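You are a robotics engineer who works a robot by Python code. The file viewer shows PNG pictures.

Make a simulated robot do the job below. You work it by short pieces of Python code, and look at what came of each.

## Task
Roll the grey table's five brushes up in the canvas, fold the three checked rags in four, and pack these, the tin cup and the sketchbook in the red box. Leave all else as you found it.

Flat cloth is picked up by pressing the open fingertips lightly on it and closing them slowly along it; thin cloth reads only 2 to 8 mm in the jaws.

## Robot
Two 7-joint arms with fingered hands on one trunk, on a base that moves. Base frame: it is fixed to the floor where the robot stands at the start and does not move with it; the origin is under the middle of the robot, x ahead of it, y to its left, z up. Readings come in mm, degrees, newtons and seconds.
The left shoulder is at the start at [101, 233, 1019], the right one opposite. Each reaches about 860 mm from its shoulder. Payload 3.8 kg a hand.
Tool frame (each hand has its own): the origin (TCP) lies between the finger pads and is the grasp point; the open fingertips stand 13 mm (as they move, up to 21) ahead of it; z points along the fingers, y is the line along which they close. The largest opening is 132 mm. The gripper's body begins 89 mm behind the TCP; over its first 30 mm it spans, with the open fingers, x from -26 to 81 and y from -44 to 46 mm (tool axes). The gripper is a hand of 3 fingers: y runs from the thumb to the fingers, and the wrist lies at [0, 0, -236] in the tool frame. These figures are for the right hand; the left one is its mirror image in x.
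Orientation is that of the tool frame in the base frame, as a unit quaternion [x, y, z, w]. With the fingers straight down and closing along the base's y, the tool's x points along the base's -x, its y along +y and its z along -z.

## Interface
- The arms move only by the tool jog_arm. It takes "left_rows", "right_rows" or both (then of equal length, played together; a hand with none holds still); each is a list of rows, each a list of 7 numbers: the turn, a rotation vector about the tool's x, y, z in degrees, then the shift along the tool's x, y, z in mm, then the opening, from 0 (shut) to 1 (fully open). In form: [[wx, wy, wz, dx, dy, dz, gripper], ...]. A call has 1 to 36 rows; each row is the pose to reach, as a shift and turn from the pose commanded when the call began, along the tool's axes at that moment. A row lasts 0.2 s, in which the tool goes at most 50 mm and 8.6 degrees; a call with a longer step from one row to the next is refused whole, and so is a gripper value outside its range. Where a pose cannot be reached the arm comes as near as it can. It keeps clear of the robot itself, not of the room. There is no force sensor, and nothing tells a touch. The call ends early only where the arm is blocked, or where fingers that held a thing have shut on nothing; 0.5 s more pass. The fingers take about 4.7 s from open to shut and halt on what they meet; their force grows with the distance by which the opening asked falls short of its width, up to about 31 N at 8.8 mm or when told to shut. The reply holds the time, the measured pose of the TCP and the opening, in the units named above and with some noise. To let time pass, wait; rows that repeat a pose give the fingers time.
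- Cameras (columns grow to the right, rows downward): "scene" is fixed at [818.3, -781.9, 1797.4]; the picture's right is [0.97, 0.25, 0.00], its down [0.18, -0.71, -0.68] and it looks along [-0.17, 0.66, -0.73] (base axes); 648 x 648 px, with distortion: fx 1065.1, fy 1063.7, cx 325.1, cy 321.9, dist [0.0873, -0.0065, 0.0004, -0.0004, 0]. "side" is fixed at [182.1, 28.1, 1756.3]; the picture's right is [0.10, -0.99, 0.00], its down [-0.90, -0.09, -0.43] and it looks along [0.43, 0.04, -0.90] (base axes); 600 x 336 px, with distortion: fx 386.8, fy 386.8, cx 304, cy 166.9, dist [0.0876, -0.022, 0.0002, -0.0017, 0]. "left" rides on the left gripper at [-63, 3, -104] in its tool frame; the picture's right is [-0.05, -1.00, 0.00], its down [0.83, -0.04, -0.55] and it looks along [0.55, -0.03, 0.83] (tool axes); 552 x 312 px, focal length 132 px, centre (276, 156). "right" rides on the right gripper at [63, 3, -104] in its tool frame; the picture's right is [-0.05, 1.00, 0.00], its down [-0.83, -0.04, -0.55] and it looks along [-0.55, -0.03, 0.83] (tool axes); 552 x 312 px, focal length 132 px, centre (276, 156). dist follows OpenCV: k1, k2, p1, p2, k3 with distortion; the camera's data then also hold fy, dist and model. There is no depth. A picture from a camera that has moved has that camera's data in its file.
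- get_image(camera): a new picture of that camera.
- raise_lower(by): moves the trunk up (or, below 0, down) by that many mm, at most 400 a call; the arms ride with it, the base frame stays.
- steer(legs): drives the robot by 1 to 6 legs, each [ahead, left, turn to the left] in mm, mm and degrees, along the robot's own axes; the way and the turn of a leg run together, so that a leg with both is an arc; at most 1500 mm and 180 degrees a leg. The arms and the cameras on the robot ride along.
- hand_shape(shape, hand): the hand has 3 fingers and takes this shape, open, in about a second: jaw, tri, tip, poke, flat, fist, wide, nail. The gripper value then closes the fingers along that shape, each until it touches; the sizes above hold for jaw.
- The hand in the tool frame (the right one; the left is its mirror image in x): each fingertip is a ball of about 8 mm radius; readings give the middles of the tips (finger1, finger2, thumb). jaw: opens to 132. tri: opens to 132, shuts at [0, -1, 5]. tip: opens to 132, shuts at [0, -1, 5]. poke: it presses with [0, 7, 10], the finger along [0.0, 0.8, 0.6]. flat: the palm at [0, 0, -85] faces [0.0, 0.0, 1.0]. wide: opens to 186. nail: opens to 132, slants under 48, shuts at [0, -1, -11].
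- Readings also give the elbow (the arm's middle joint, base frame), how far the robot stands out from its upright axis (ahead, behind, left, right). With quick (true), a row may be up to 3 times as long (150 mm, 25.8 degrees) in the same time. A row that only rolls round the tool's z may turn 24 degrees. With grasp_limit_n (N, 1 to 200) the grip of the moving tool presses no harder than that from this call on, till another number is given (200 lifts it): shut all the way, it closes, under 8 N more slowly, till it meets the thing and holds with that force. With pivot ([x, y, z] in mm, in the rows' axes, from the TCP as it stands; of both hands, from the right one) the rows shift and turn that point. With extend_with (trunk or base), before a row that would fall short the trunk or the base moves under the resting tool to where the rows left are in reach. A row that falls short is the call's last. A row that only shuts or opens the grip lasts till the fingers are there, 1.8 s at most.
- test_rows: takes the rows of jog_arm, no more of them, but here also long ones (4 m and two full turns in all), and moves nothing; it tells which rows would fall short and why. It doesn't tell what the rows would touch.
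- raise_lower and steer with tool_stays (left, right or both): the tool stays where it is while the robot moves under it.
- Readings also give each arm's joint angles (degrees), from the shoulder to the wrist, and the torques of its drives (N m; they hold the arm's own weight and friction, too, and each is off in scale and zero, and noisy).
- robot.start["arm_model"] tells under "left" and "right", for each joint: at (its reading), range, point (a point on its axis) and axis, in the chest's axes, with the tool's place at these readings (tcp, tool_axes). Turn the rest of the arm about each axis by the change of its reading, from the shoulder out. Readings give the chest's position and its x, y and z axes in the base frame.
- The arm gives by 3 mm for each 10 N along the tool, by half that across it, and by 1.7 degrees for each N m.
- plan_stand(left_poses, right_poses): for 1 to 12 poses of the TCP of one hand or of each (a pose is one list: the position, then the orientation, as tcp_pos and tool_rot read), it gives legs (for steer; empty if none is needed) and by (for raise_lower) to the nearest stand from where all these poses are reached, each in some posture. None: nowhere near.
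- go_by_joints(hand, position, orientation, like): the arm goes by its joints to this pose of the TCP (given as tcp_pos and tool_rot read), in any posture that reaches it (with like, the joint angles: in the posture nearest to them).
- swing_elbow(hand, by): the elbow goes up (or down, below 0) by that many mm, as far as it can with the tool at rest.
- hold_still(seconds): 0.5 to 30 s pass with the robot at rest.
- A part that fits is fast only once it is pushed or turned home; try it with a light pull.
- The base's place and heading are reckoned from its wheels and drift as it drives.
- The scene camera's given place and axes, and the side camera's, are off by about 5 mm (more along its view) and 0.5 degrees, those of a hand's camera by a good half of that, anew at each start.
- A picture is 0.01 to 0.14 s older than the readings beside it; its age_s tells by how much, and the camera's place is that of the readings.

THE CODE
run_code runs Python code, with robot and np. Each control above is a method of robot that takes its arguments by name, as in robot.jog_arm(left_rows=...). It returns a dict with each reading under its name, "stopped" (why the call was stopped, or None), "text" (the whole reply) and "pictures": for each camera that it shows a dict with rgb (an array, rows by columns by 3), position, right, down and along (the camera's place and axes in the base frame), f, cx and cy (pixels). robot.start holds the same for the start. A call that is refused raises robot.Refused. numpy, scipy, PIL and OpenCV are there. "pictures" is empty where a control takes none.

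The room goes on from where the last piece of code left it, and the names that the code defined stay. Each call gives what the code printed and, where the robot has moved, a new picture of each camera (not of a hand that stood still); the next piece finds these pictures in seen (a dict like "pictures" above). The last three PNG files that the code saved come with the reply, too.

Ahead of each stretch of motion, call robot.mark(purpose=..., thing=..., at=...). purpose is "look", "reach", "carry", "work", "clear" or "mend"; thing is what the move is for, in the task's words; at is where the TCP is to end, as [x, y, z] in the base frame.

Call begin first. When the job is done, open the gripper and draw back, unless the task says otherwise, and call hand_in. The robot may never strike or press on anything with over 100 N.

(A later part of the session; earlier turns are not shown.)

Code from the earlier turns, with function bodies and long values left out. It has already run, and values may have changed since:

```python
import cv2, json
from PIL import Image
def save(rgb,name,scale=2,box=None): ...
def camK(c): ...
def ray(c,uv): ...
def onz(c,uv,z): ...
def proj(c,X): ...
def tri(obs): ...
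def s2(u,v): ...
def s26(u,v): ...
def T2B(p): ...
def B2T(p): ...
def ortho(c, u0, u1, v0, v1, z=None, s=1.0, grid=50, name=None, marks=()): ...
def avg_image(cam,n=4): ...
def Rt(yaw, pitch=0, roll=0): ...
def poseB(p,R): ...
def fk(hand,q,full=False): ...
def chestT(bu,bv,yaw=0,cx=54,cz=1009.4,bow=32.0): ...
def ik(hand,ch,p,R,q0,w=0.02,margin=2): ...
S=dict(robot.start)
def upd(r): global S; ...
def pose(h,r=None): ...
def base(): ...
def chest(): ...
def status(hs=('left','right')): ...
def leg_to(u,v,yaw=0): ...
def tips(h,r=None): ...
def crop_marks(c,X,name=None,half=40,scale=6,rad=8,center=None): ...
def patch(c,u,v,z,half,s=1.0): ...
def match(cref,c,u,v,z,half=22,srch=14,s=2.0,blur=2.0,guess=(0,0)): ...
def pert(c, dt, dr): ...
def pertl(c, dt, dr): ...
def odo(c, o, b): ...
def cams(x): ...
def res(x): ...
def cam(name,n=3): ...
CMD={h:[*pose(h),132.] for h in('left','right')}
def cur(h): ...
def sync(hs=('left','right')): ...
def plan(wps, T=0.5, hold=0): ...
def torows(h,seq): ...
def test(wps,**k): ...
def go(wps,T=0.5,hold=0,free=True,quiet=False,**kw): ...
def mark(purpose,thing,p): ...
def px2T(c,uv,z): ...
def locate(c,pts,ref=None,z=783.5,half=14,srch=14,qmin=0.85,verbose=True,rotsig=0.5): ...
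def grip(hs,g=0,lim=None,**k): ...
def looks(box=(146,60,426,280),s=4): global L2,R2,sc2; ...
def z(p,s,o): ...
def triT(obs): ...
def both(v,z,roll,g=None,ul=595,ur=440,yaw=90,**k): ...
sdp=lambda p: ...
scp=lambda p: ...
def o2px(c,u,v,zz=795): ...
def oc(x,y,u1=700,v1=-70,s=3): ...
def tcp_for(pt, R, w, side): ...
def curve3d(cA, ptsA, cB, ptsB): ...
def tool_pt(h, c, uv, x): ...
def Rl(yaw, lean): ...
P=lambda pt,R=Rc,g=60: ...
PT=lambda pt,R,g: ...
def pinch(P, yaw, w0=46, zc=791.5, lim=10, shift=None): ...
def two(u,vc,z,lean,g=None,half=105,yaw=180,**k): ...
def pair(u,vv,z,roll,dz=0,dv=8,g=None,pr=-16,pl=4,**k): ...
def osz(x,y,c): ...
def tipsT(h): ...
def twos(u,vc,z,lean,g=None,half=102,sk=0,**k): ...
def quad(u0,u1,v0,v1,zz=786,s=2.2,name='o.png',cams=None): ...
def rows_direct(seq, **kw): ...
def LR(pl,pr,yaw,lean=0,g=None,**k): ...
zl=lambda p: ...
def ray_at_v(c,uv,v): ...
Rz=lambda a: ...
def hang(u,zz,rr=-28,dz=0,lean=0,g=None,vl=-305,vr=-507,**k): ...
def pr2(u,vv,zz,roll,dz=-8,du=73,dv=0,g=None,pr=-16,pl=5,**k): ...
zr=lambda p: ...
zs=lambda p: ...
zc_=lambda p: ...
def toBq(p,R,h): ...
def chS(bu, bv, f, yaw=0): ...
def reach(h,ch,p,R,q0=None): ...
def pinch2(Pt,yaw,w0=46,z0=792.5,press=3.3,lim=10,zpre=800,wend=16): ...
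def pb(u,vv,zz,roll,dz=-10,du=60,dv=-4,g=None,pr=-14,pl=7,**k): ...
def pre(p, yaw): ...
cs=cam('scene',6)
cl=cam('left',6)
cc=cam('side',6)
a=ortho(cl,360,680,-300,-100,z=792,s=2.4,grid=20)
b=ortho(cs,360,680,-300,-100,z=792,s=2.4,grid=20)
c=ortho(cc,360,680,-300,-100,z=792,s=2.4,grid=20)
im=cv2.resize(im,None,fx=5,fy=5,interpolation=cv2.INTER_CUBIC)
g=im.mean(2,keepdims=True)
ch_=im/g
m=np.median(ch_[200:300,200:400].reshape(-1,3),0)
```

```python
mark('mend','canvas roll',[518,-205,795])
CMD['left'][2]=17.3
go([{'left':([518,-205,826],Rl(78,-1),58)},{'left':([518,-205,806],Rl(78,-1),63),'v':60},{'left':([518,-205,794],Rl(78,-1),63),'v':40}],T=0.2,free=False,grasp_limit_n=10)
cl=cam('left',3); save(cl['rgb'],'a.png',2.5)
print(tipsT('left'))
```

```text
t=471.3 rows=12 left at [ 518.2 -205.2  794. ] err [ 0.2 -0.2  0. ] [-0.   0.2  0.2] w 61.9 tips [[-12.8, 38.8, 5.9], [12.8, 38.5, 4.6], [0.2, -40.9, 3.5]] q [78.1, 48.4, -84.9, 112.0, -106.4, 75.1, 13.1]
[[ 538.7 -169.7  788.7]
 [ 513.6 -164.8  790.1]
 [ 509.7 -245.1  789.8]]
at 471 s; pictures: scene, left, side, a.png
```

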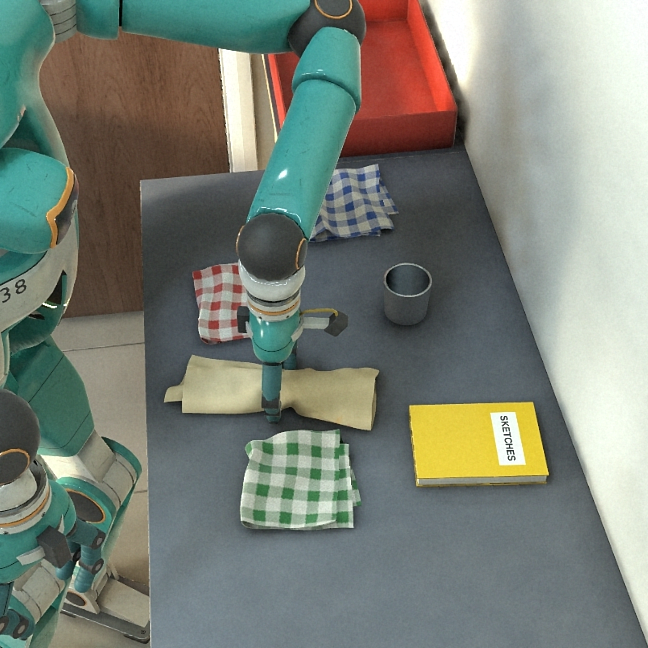

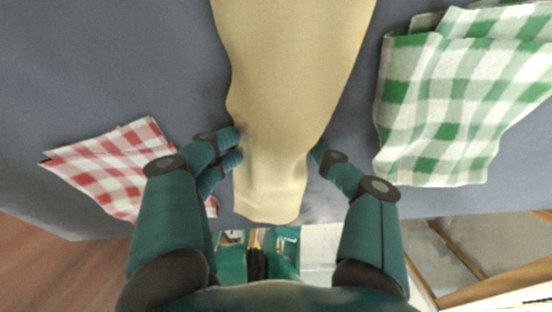

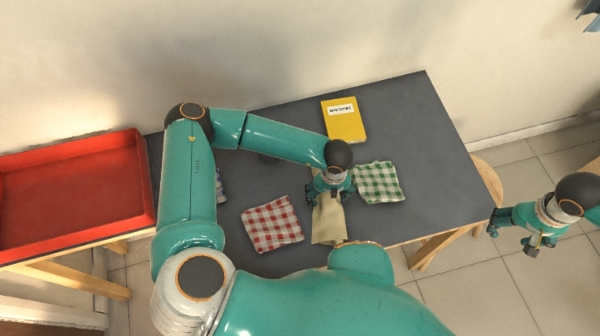

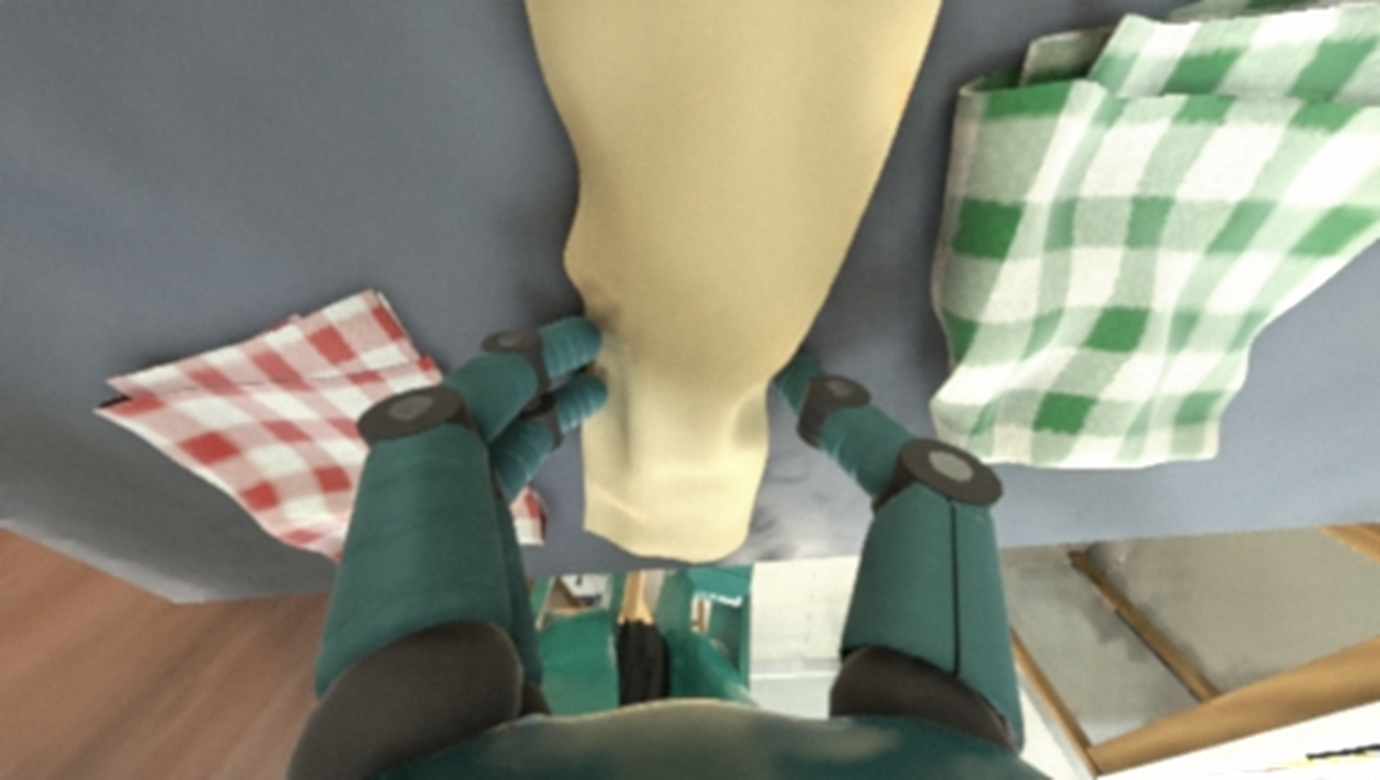

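```python
go([{'left':([518,-205,790.5],Rl(78,-1),63),'t':0.25}],T=0.1,free=False)
e=pose('left')[0][2]-CMD['left'][0][2]; print('contact at',790.5+e)
zc=790.5+e-0.8 if e>0.7 else 789.5
go([{'left':([518,-205,zc],Rl(78,-2),30),'gv':24}],T=0.0,free=False,grasp_limit_n=12)
grip('left',0,12)
cs=cam('scene',4); cl=cam('left',4)
save(cl['rgb'],'a.png',2.5); save(cs['rgb'],'b.png',4.5,(145,300,400,440))
print(tipsT('left'))
```

```text
t=472.1 rows=2 left at [ 518.1 -205.4  792.8] err [ 0.1 -0.4  2.3] [-0.1  0.  -0. ] w 61.9 tips [[-12.8, 38.8, 5.9], [12.8, 38.5, 4.6], [0.2, -40.9, 3.5]] q [78.0, 48.3, -85.0, 111.7, -106.5, 75.1, 12.8]
contact at 792.8000000000001
t=474.0 rows=7 left at [ 518.4 -204.6  792.8] err [0.4 0.4 0.8] [0.2 0.1 0.1] w 27.0 tips [[-12.0, 20.4, 4.0], [12.3, 19.7, 4.0], [0.3, -18.9, 3.2]] q [78.5, 47.5, -85.2, 111.1, -105.9, 76.2, 12.9]
t=474.9 rows=1 left at [ 518.2 -204.6  793.2] err [0.2 0.4 1.2] [0.2 0.1 0.1] w 24.1 tips [[-11.5, 20.1, 5.8], [12.4, 18.8, 4.9], [0.1, -17.3, 2.3]] q [78.5, 47.6, -85.2, 111.1, -105.8, 76.2, 12.9]
[[ 533.7 -187.1  788.1]
 [ 510.  -183.5  789.1]
 [ 514.6 -221.4  790.2]]
at 475 s; pictures: scene, left, side, a.png, b.png
```

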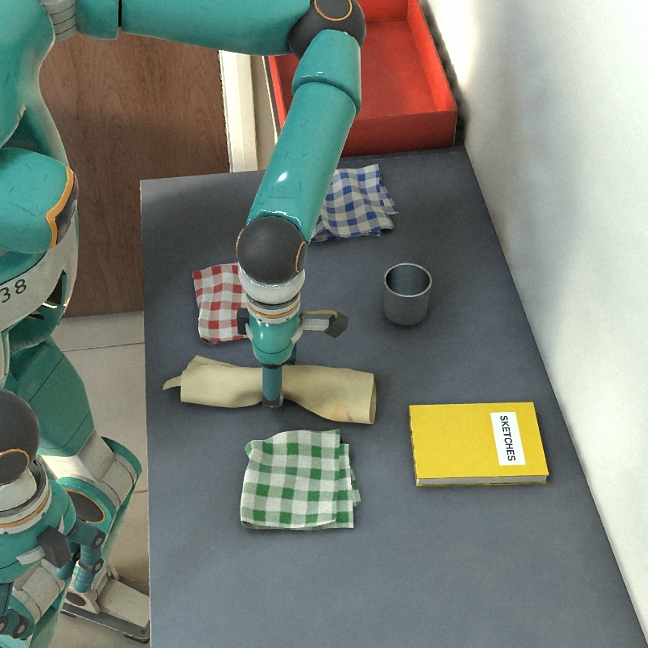

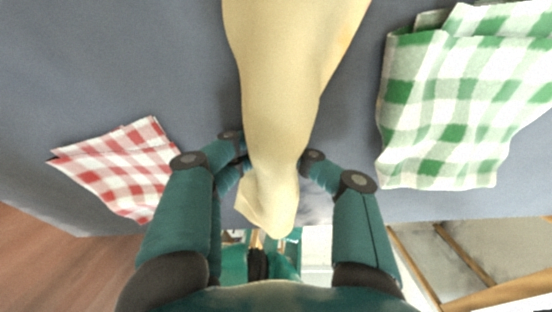

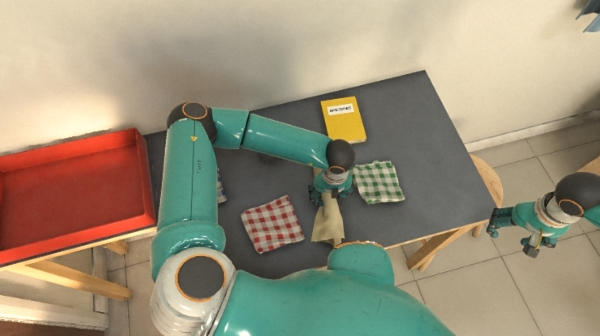

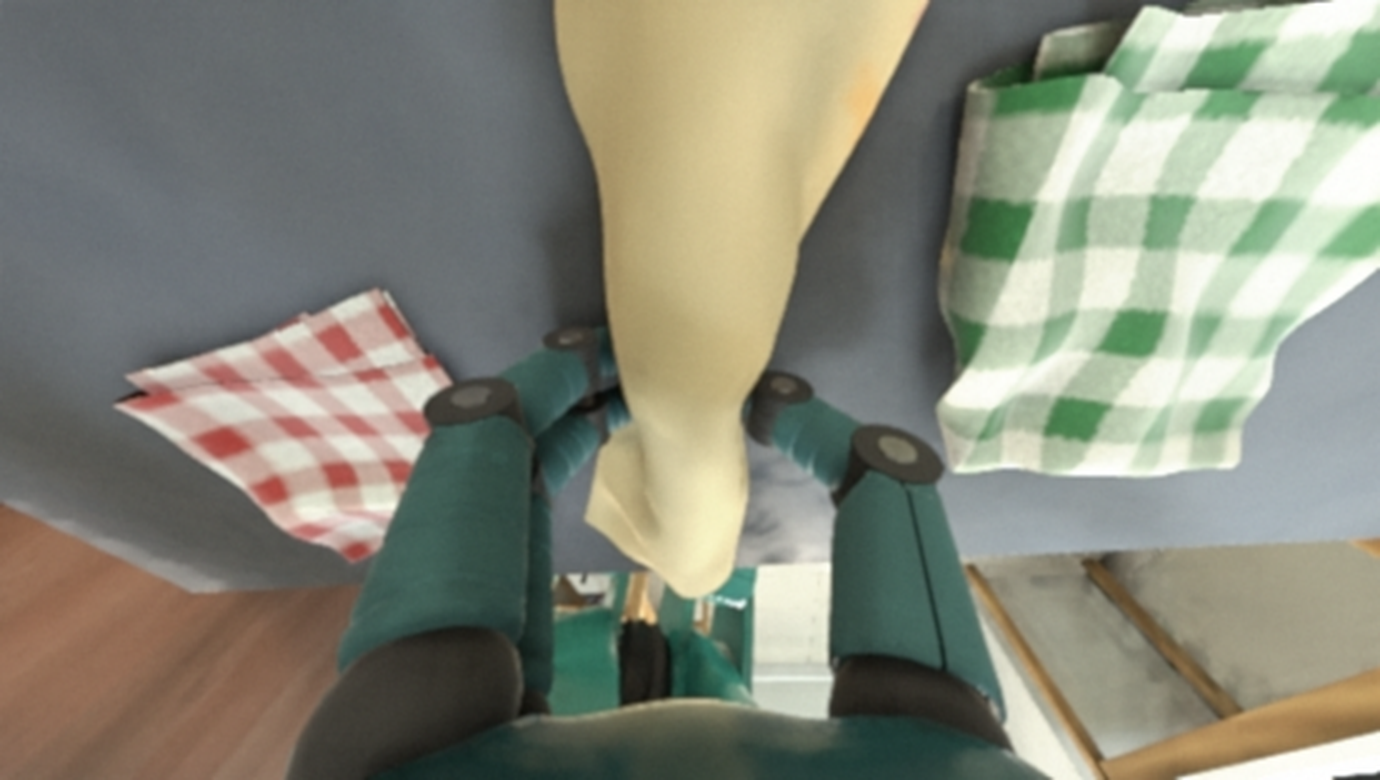

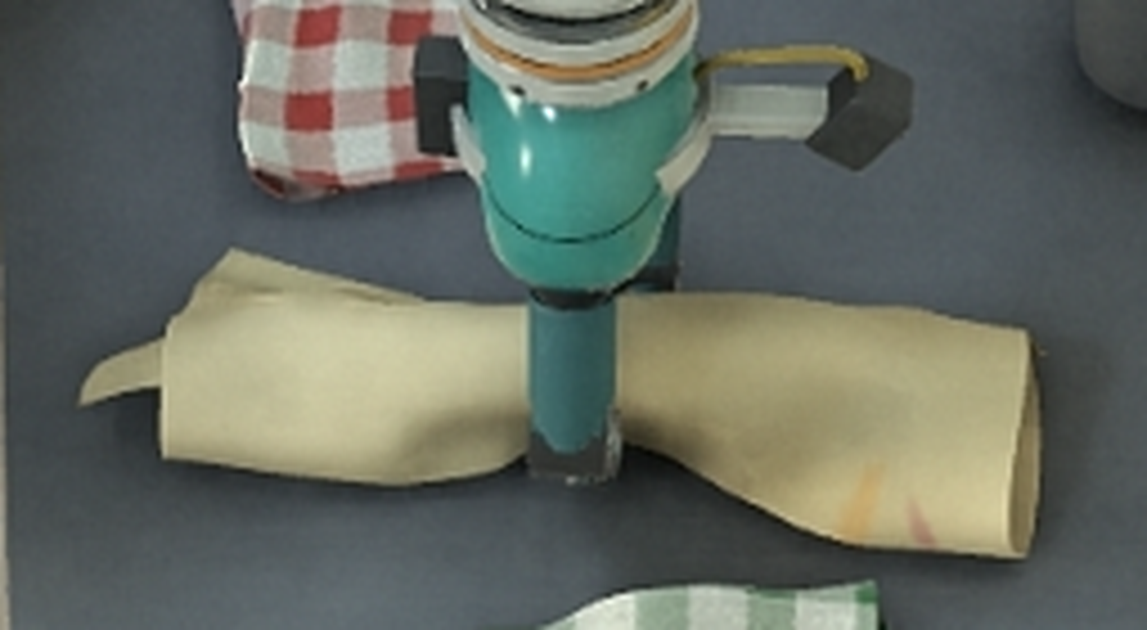

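```python
mark('carry','canvas roll',[768,468,802])
go([{'left':([518,-205,803],Rl(78,-1),None),'v':20},{'left':([519,-204,826],Rl(78,-1),None),'v':45}],T=0.3)
cs=cam('scene',4); cc=cam('side',4); cl=cam('left',4)
save(cl['rgb'],'a.png',2.5); save(cs['rgb'],'b.png',4.5,(145,300,400,440))
```

```text
t=476.8 rows=7 left at [ 519.6 -204.   826.4] err [0.6 0.  0.4] [ 0.2  0.1 -0. ] w 17.1 tips [[-12.0, 14.3, 4.5], [11.8, 14.5, 3.7], [-0.6, -13.8, 3.2]] q [80.8, 50.3, -82.7, 114.5, -102.7, 77.9, 13.2]
at 477 s; pictures: scene, left, side, a.png, b.png
```

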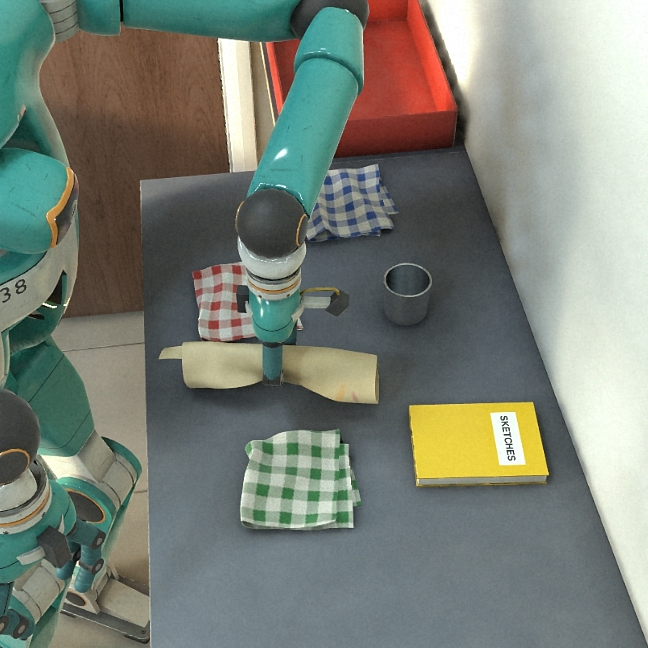

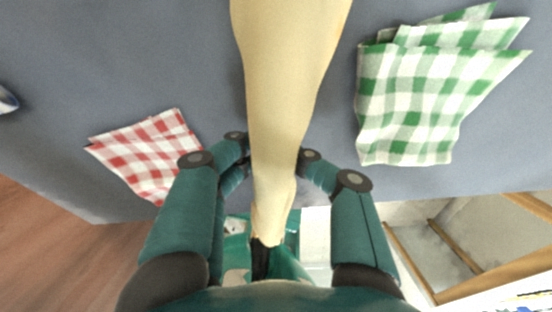

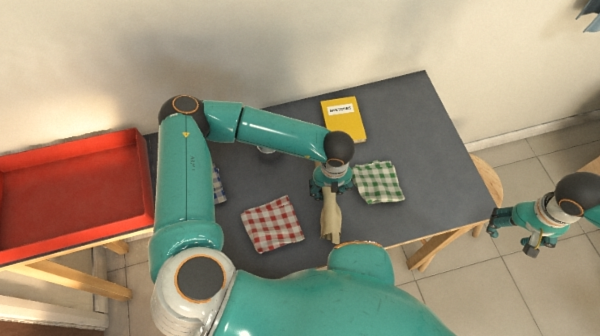

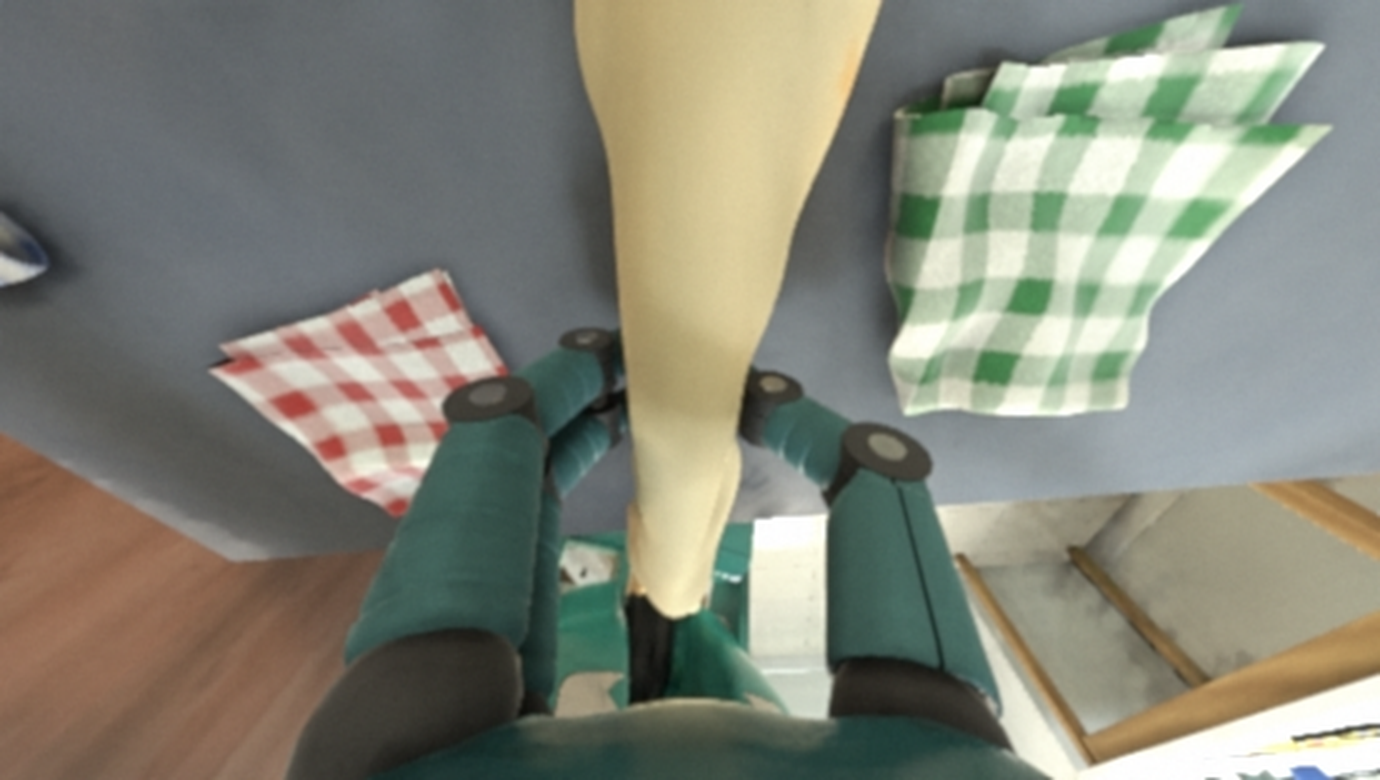

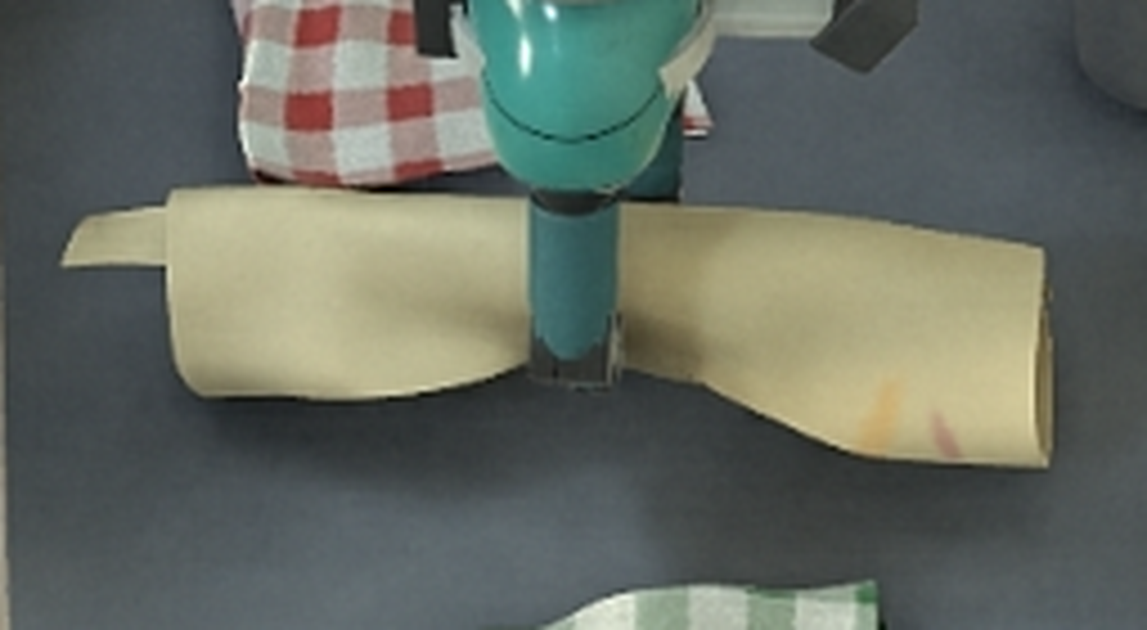

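```python
w=[{'left':([550,-160,895],Rl(86,-1),None),'v':130},{'left':([690,190,915],Rl(143,0),None),'v':230},{'left':([752,462,900],Rl(180,5),None),'v':220}]
t=test(w,T=0.6); print(t['text'][:200])
if 'every row' in t['text']:
    go(w,T=0.6)
    cs=cam('scene',4); cc=cam('side',4); cl=cam('left',4)
    a=ortho(cl,540,880,200,660,z=857,s=1.5,grid=20); b=ortho(cc,540,880,200,660,z=857,s=1.5,grid=20)
    a2=ortho(cl,540,880,200,660,z=787,s=1.5,grid=20); b2=ortho(cc,540,880,200,660,z=787,s=1.5,grid=20)
    Image.fromarray(np.vstack([np.hstack([a,b]),np.hstack([a2,b2])])).save('o.png')
    save(cl['rgb'],'a.png',2.5)
```

```text
21 rows: every row is in reach
left fingertips at the last pose, as now bent (base frame): [[510.0, 720.0, 898.0], [520.0, 698.0, 899.0], [541.0, 720.0, 903.0]]
every row is in reach
left fingertips at the last pose, as now bent (base frame): [[510.0, 720.0, 898.0], [520.0, 698.0, 899.0], [541.0, 720.0, 903.0]]
t=481.5 rows=21 left at [752.  462.  899.4] err [ 0.   0.  -0.6] [-0.1 -0.2 -0.1] w 16.1 tips [[-12.0, 14.3, 4.5], [12.5, 13.6, 4.6], [-0.6, -13.8, 3.2]] q [56.4, 108.6, -101.3, 54.8, -35.7, 58.1, -24.7]
at 482 s; pictures: scene, left, side, o.png, a.png
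```

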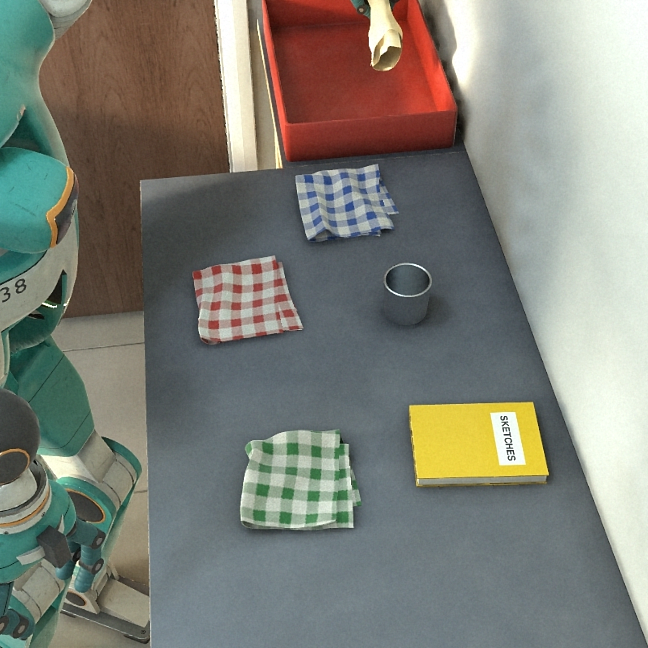

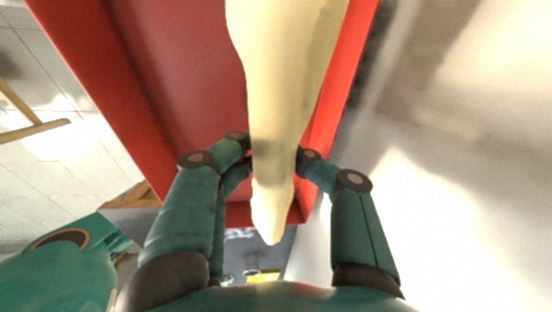

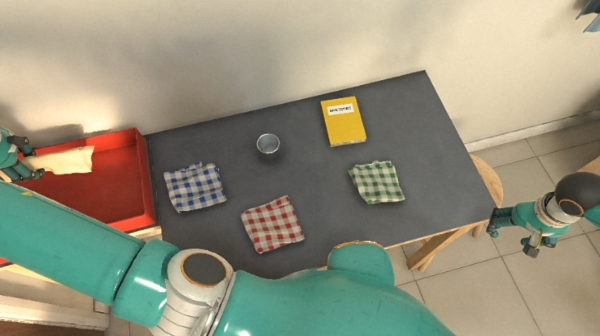

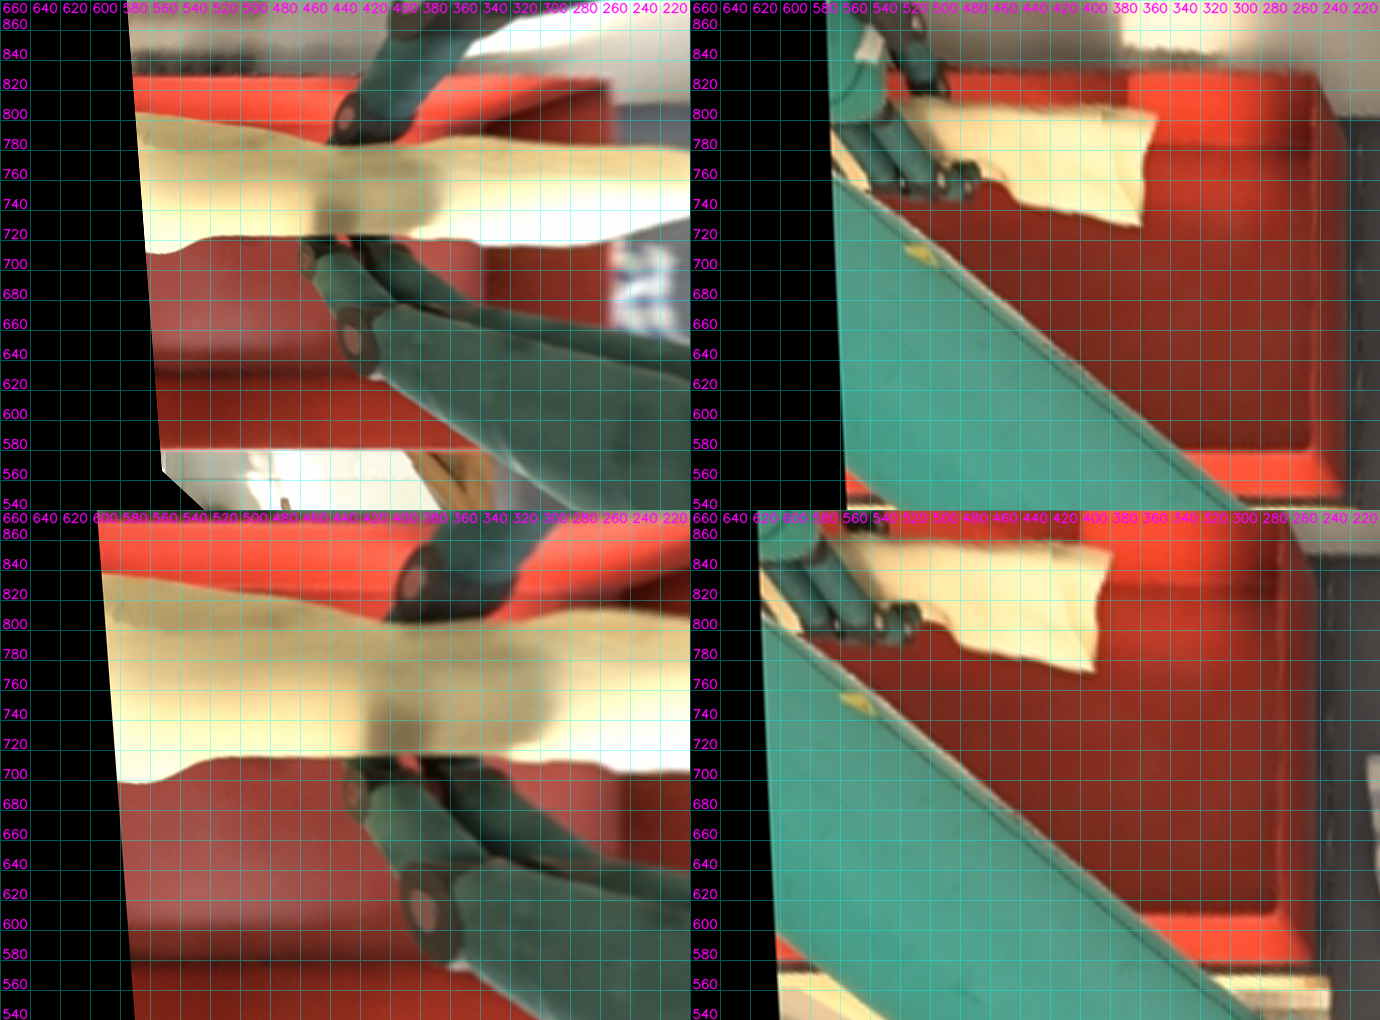

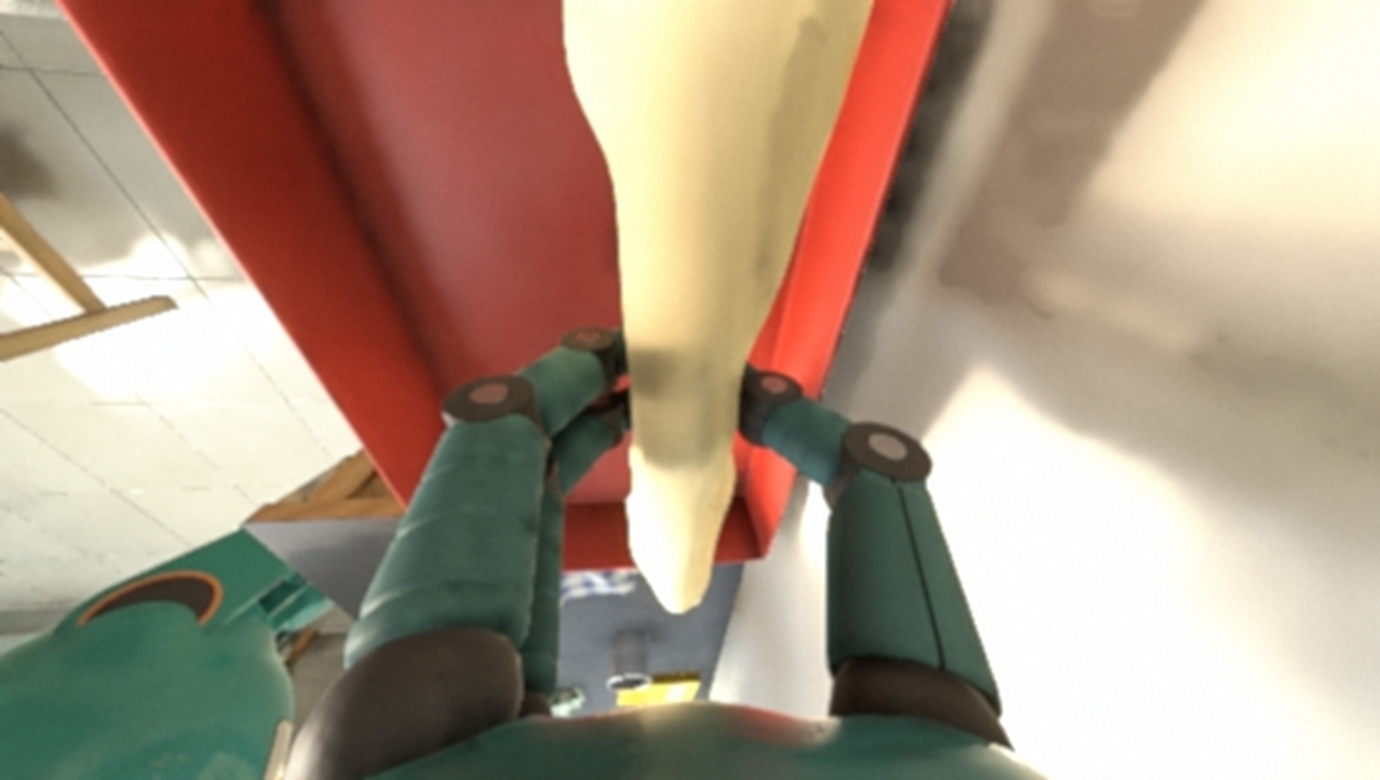

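```python
cs=cam('scene',8); cc=cam('side',6)
save(cs['rgb'],'a.png',12,(340,0,430,85))
save(cc['rgb'],'b.png',7,(0,110,170,250))
print(px2T(cs,(286,125),857),px2T(cs,(457,111),857))
for zz in (782,787,792): print(zz,px2T(cs,(272,24),zz),px2T(cs,(345,22),zz),px2T(cs,(408,19),zz))
```

```text
[579.1 238.3 857. ] [832.5 235.1 857. ]
782 [596.8 632.4 782. ] [724.4 620.3 782. ] [835.4 613.2 782. ]
787 [596.1 624.2 787. ] [723.1 612.1 787. ] [833.6 605.1 787. ]
792 [595.5 616.1 792. ] [721.8 604.  792. ] [831.8 597.  792. ]
at 482 s; pictures: a.png, b.png
```

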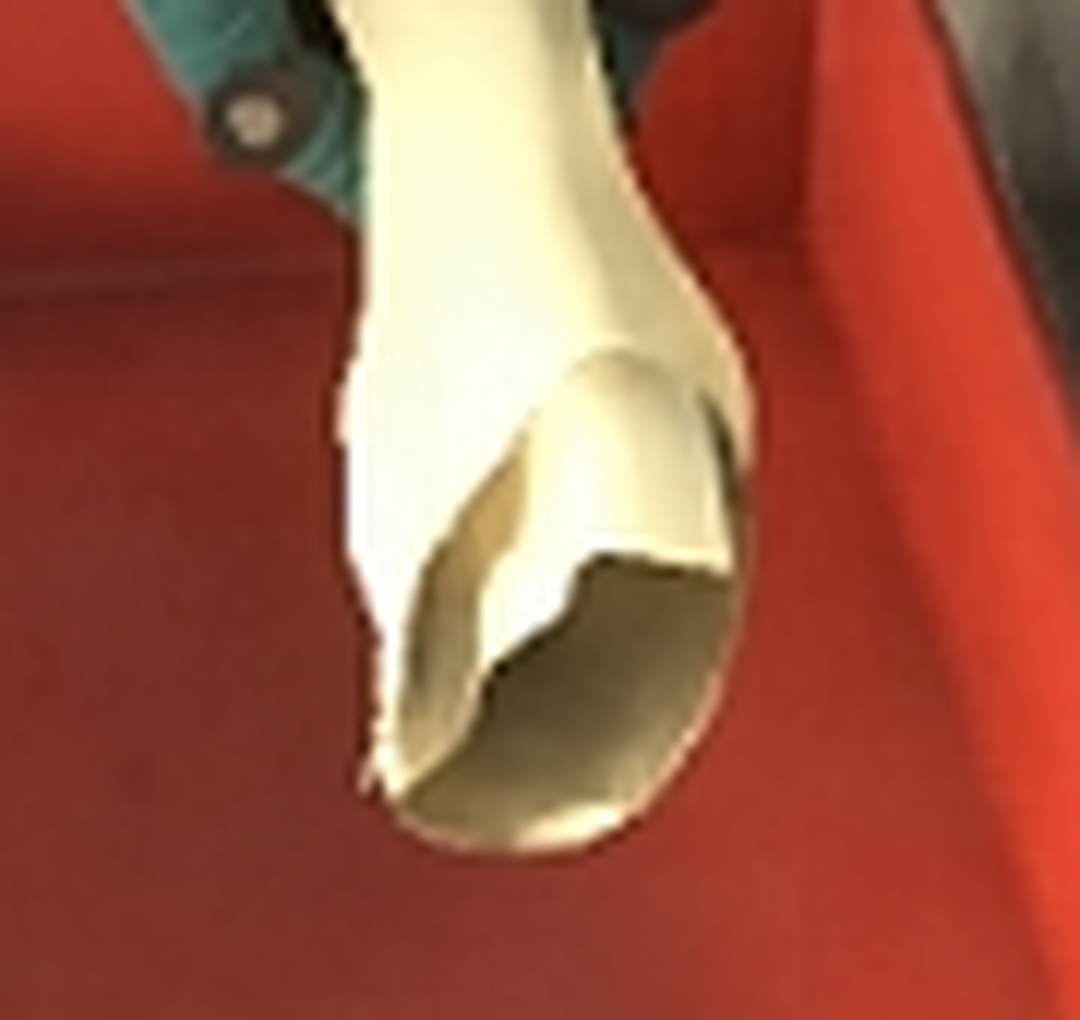

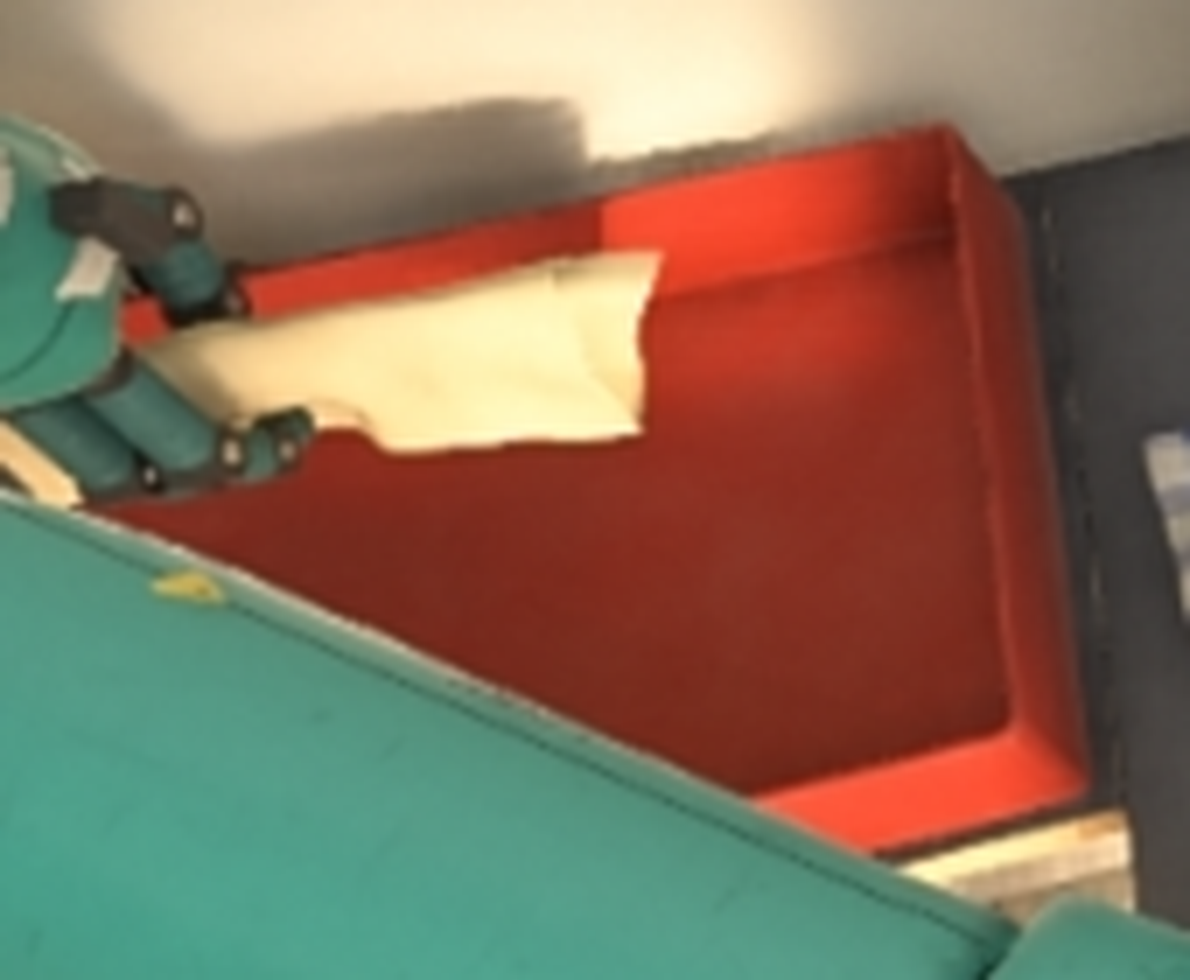

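```python
w=[{'left':([768,467,850],Rl(180,12),None),'v':110},{'left':([772,467,815],Rl(180,13),None),'v':90},{'left':([772,467,803],Rl(180,13),None),'v':35}]
t=test(w,T=0.3); print(t['text'][:100])
if 'every row' in t['text']:
    go(w,T=0.3,free=False)
    cs=cam('scene',4); cc=cam('side',4); cl=cam('left',4)
    save(cs['rgb'],'b.png',6,(260,0,470,170))
    save(cl['rgb'],'a.png',2.5)
```

```text
8 rows: every row is in reach
left fingertips at the last pose, as now bent (base frame): [[528.0, 733.0, 799.0], [538.0, 711.0, 800.0], [558.0, 732.0, 808.0]]
every row is in reach
left fingertips at the last pose, as now bent (base frame): [[528.0, 733.0, 79
t=483.8 rows=8 left at [771.5 467.3 803. ] err [-0.5  0.3  0. ] [0.3 0.  0.1] w 16.1 tips [[-12.1, 13.8, 4.6], [11.8, 14.0, 4.0], [-0.6, -13.8, 3.2]] q [46.5, 97.8, -107.5, 50.2, -12.7, 41.0, -38.1]
at 484 s; pictures: scene, left, side, b.png, a.png
```

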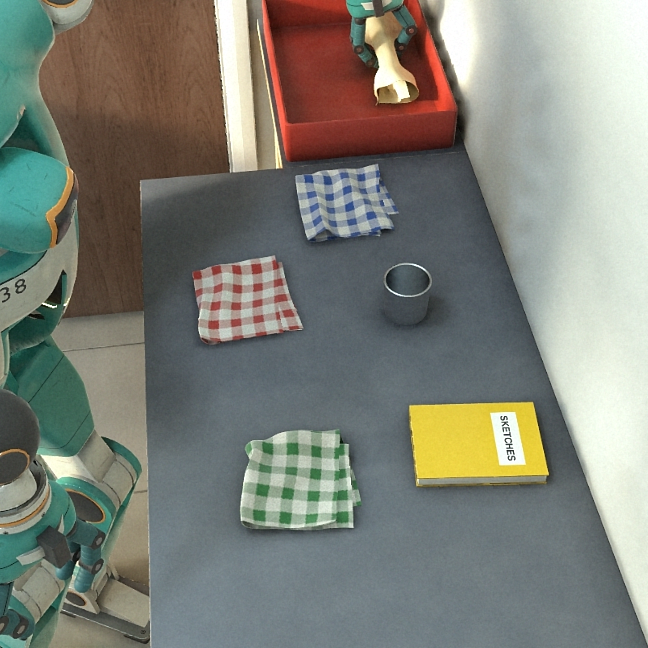

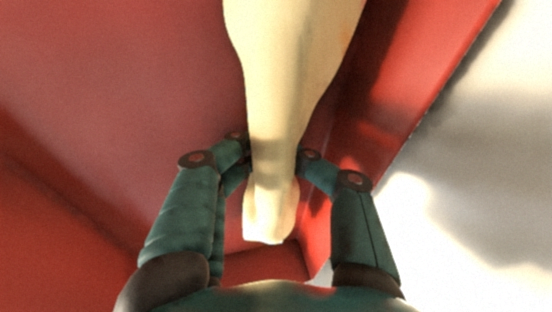

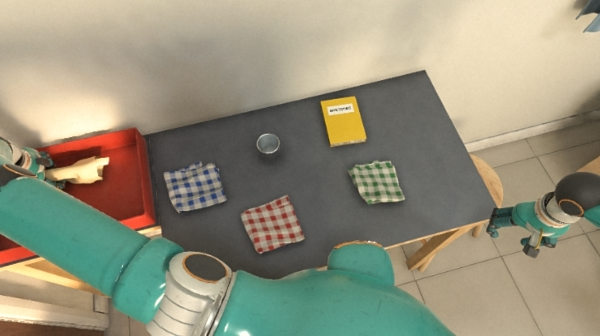

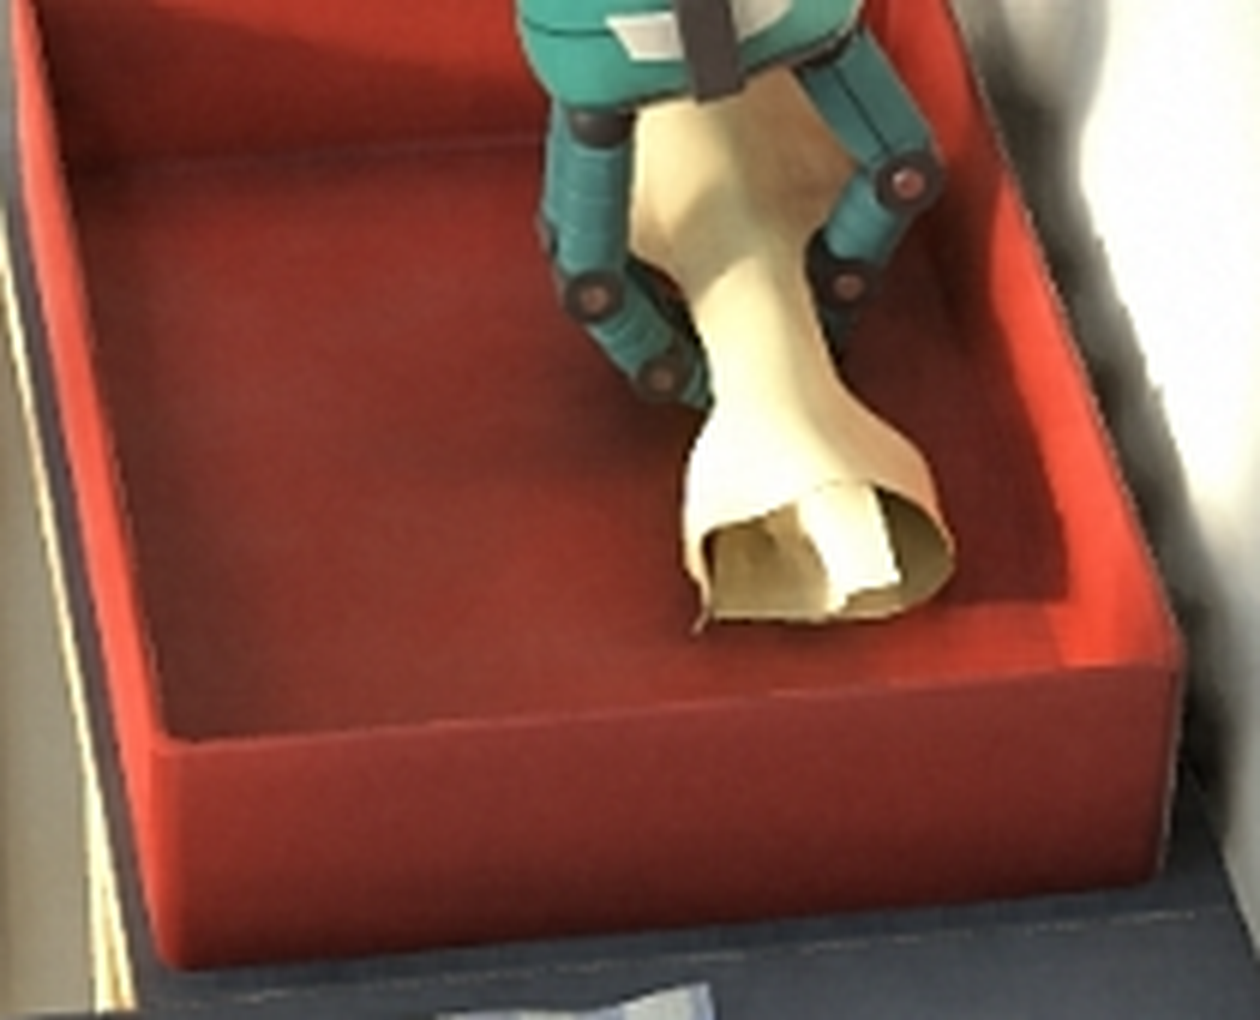

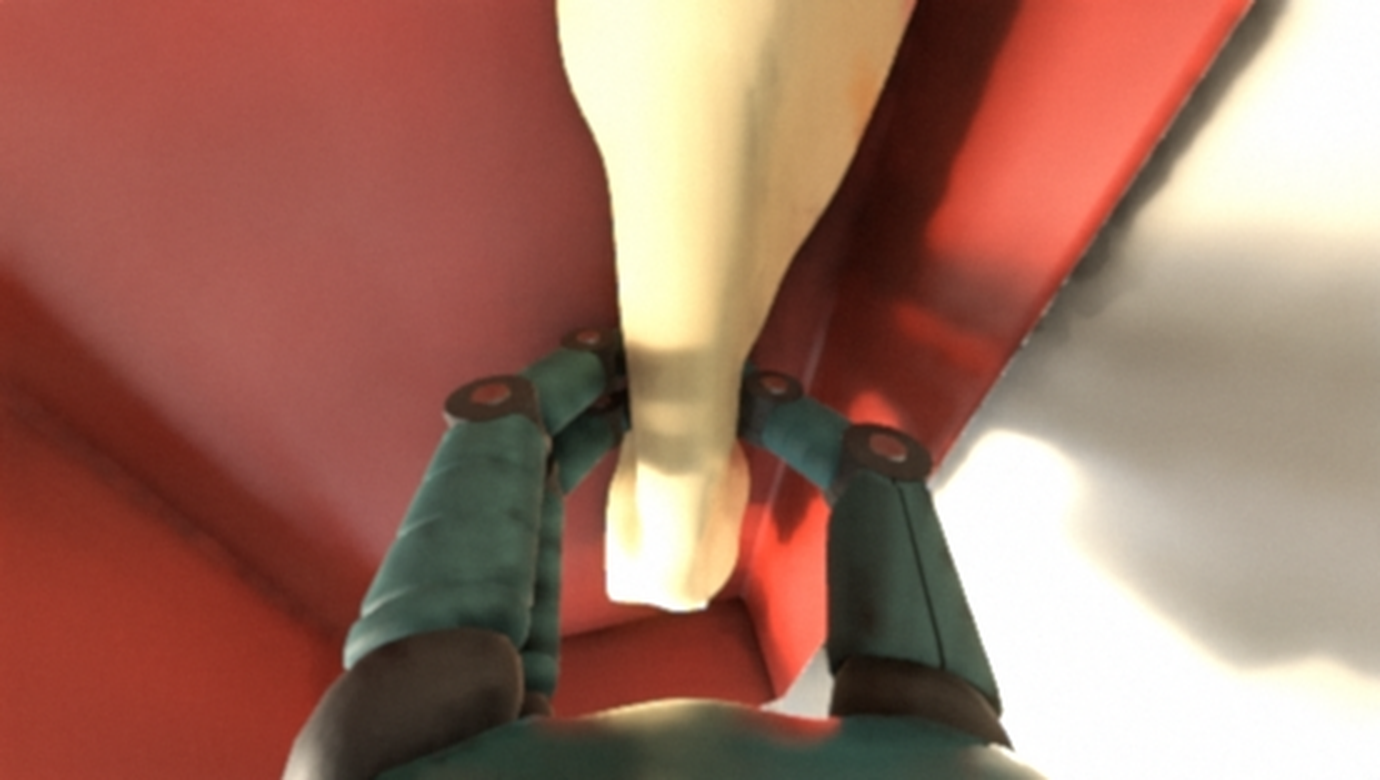

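```python
mark('clear','canvas roll',[745,440,900])
CMD['left'][2]=S['left_grip_width']
go([{'left':([770,467,803],Rl(180,11),36),'gv':20},{'left':([767,467,806],Rl(180,11),62),'gv':22}],T=0.1,free=False)
cs=cam('scene',4); cl=cam('left',4)
save(cs['rgb'],'b.png',6,(260,0,470,170))
save(cl['rgb'],'a.png',2.5)
```

```text
t=487.0 rows=12 left at [767.4 466.5 807. ] err [ 0.4 -0.5  1. ] [0.  0.2 0.3] w 65.4 tips [[-12.3, 43.2, 5.2], [13.3, 42.2, 4.1], [-0.4, -40.4, 3.9]] q [47.6, 97.6, -108.1, 48.8, -14.7, 44.1, -36.3]
at 487 s; pictures: scene, left, side, b.png, a.png
```

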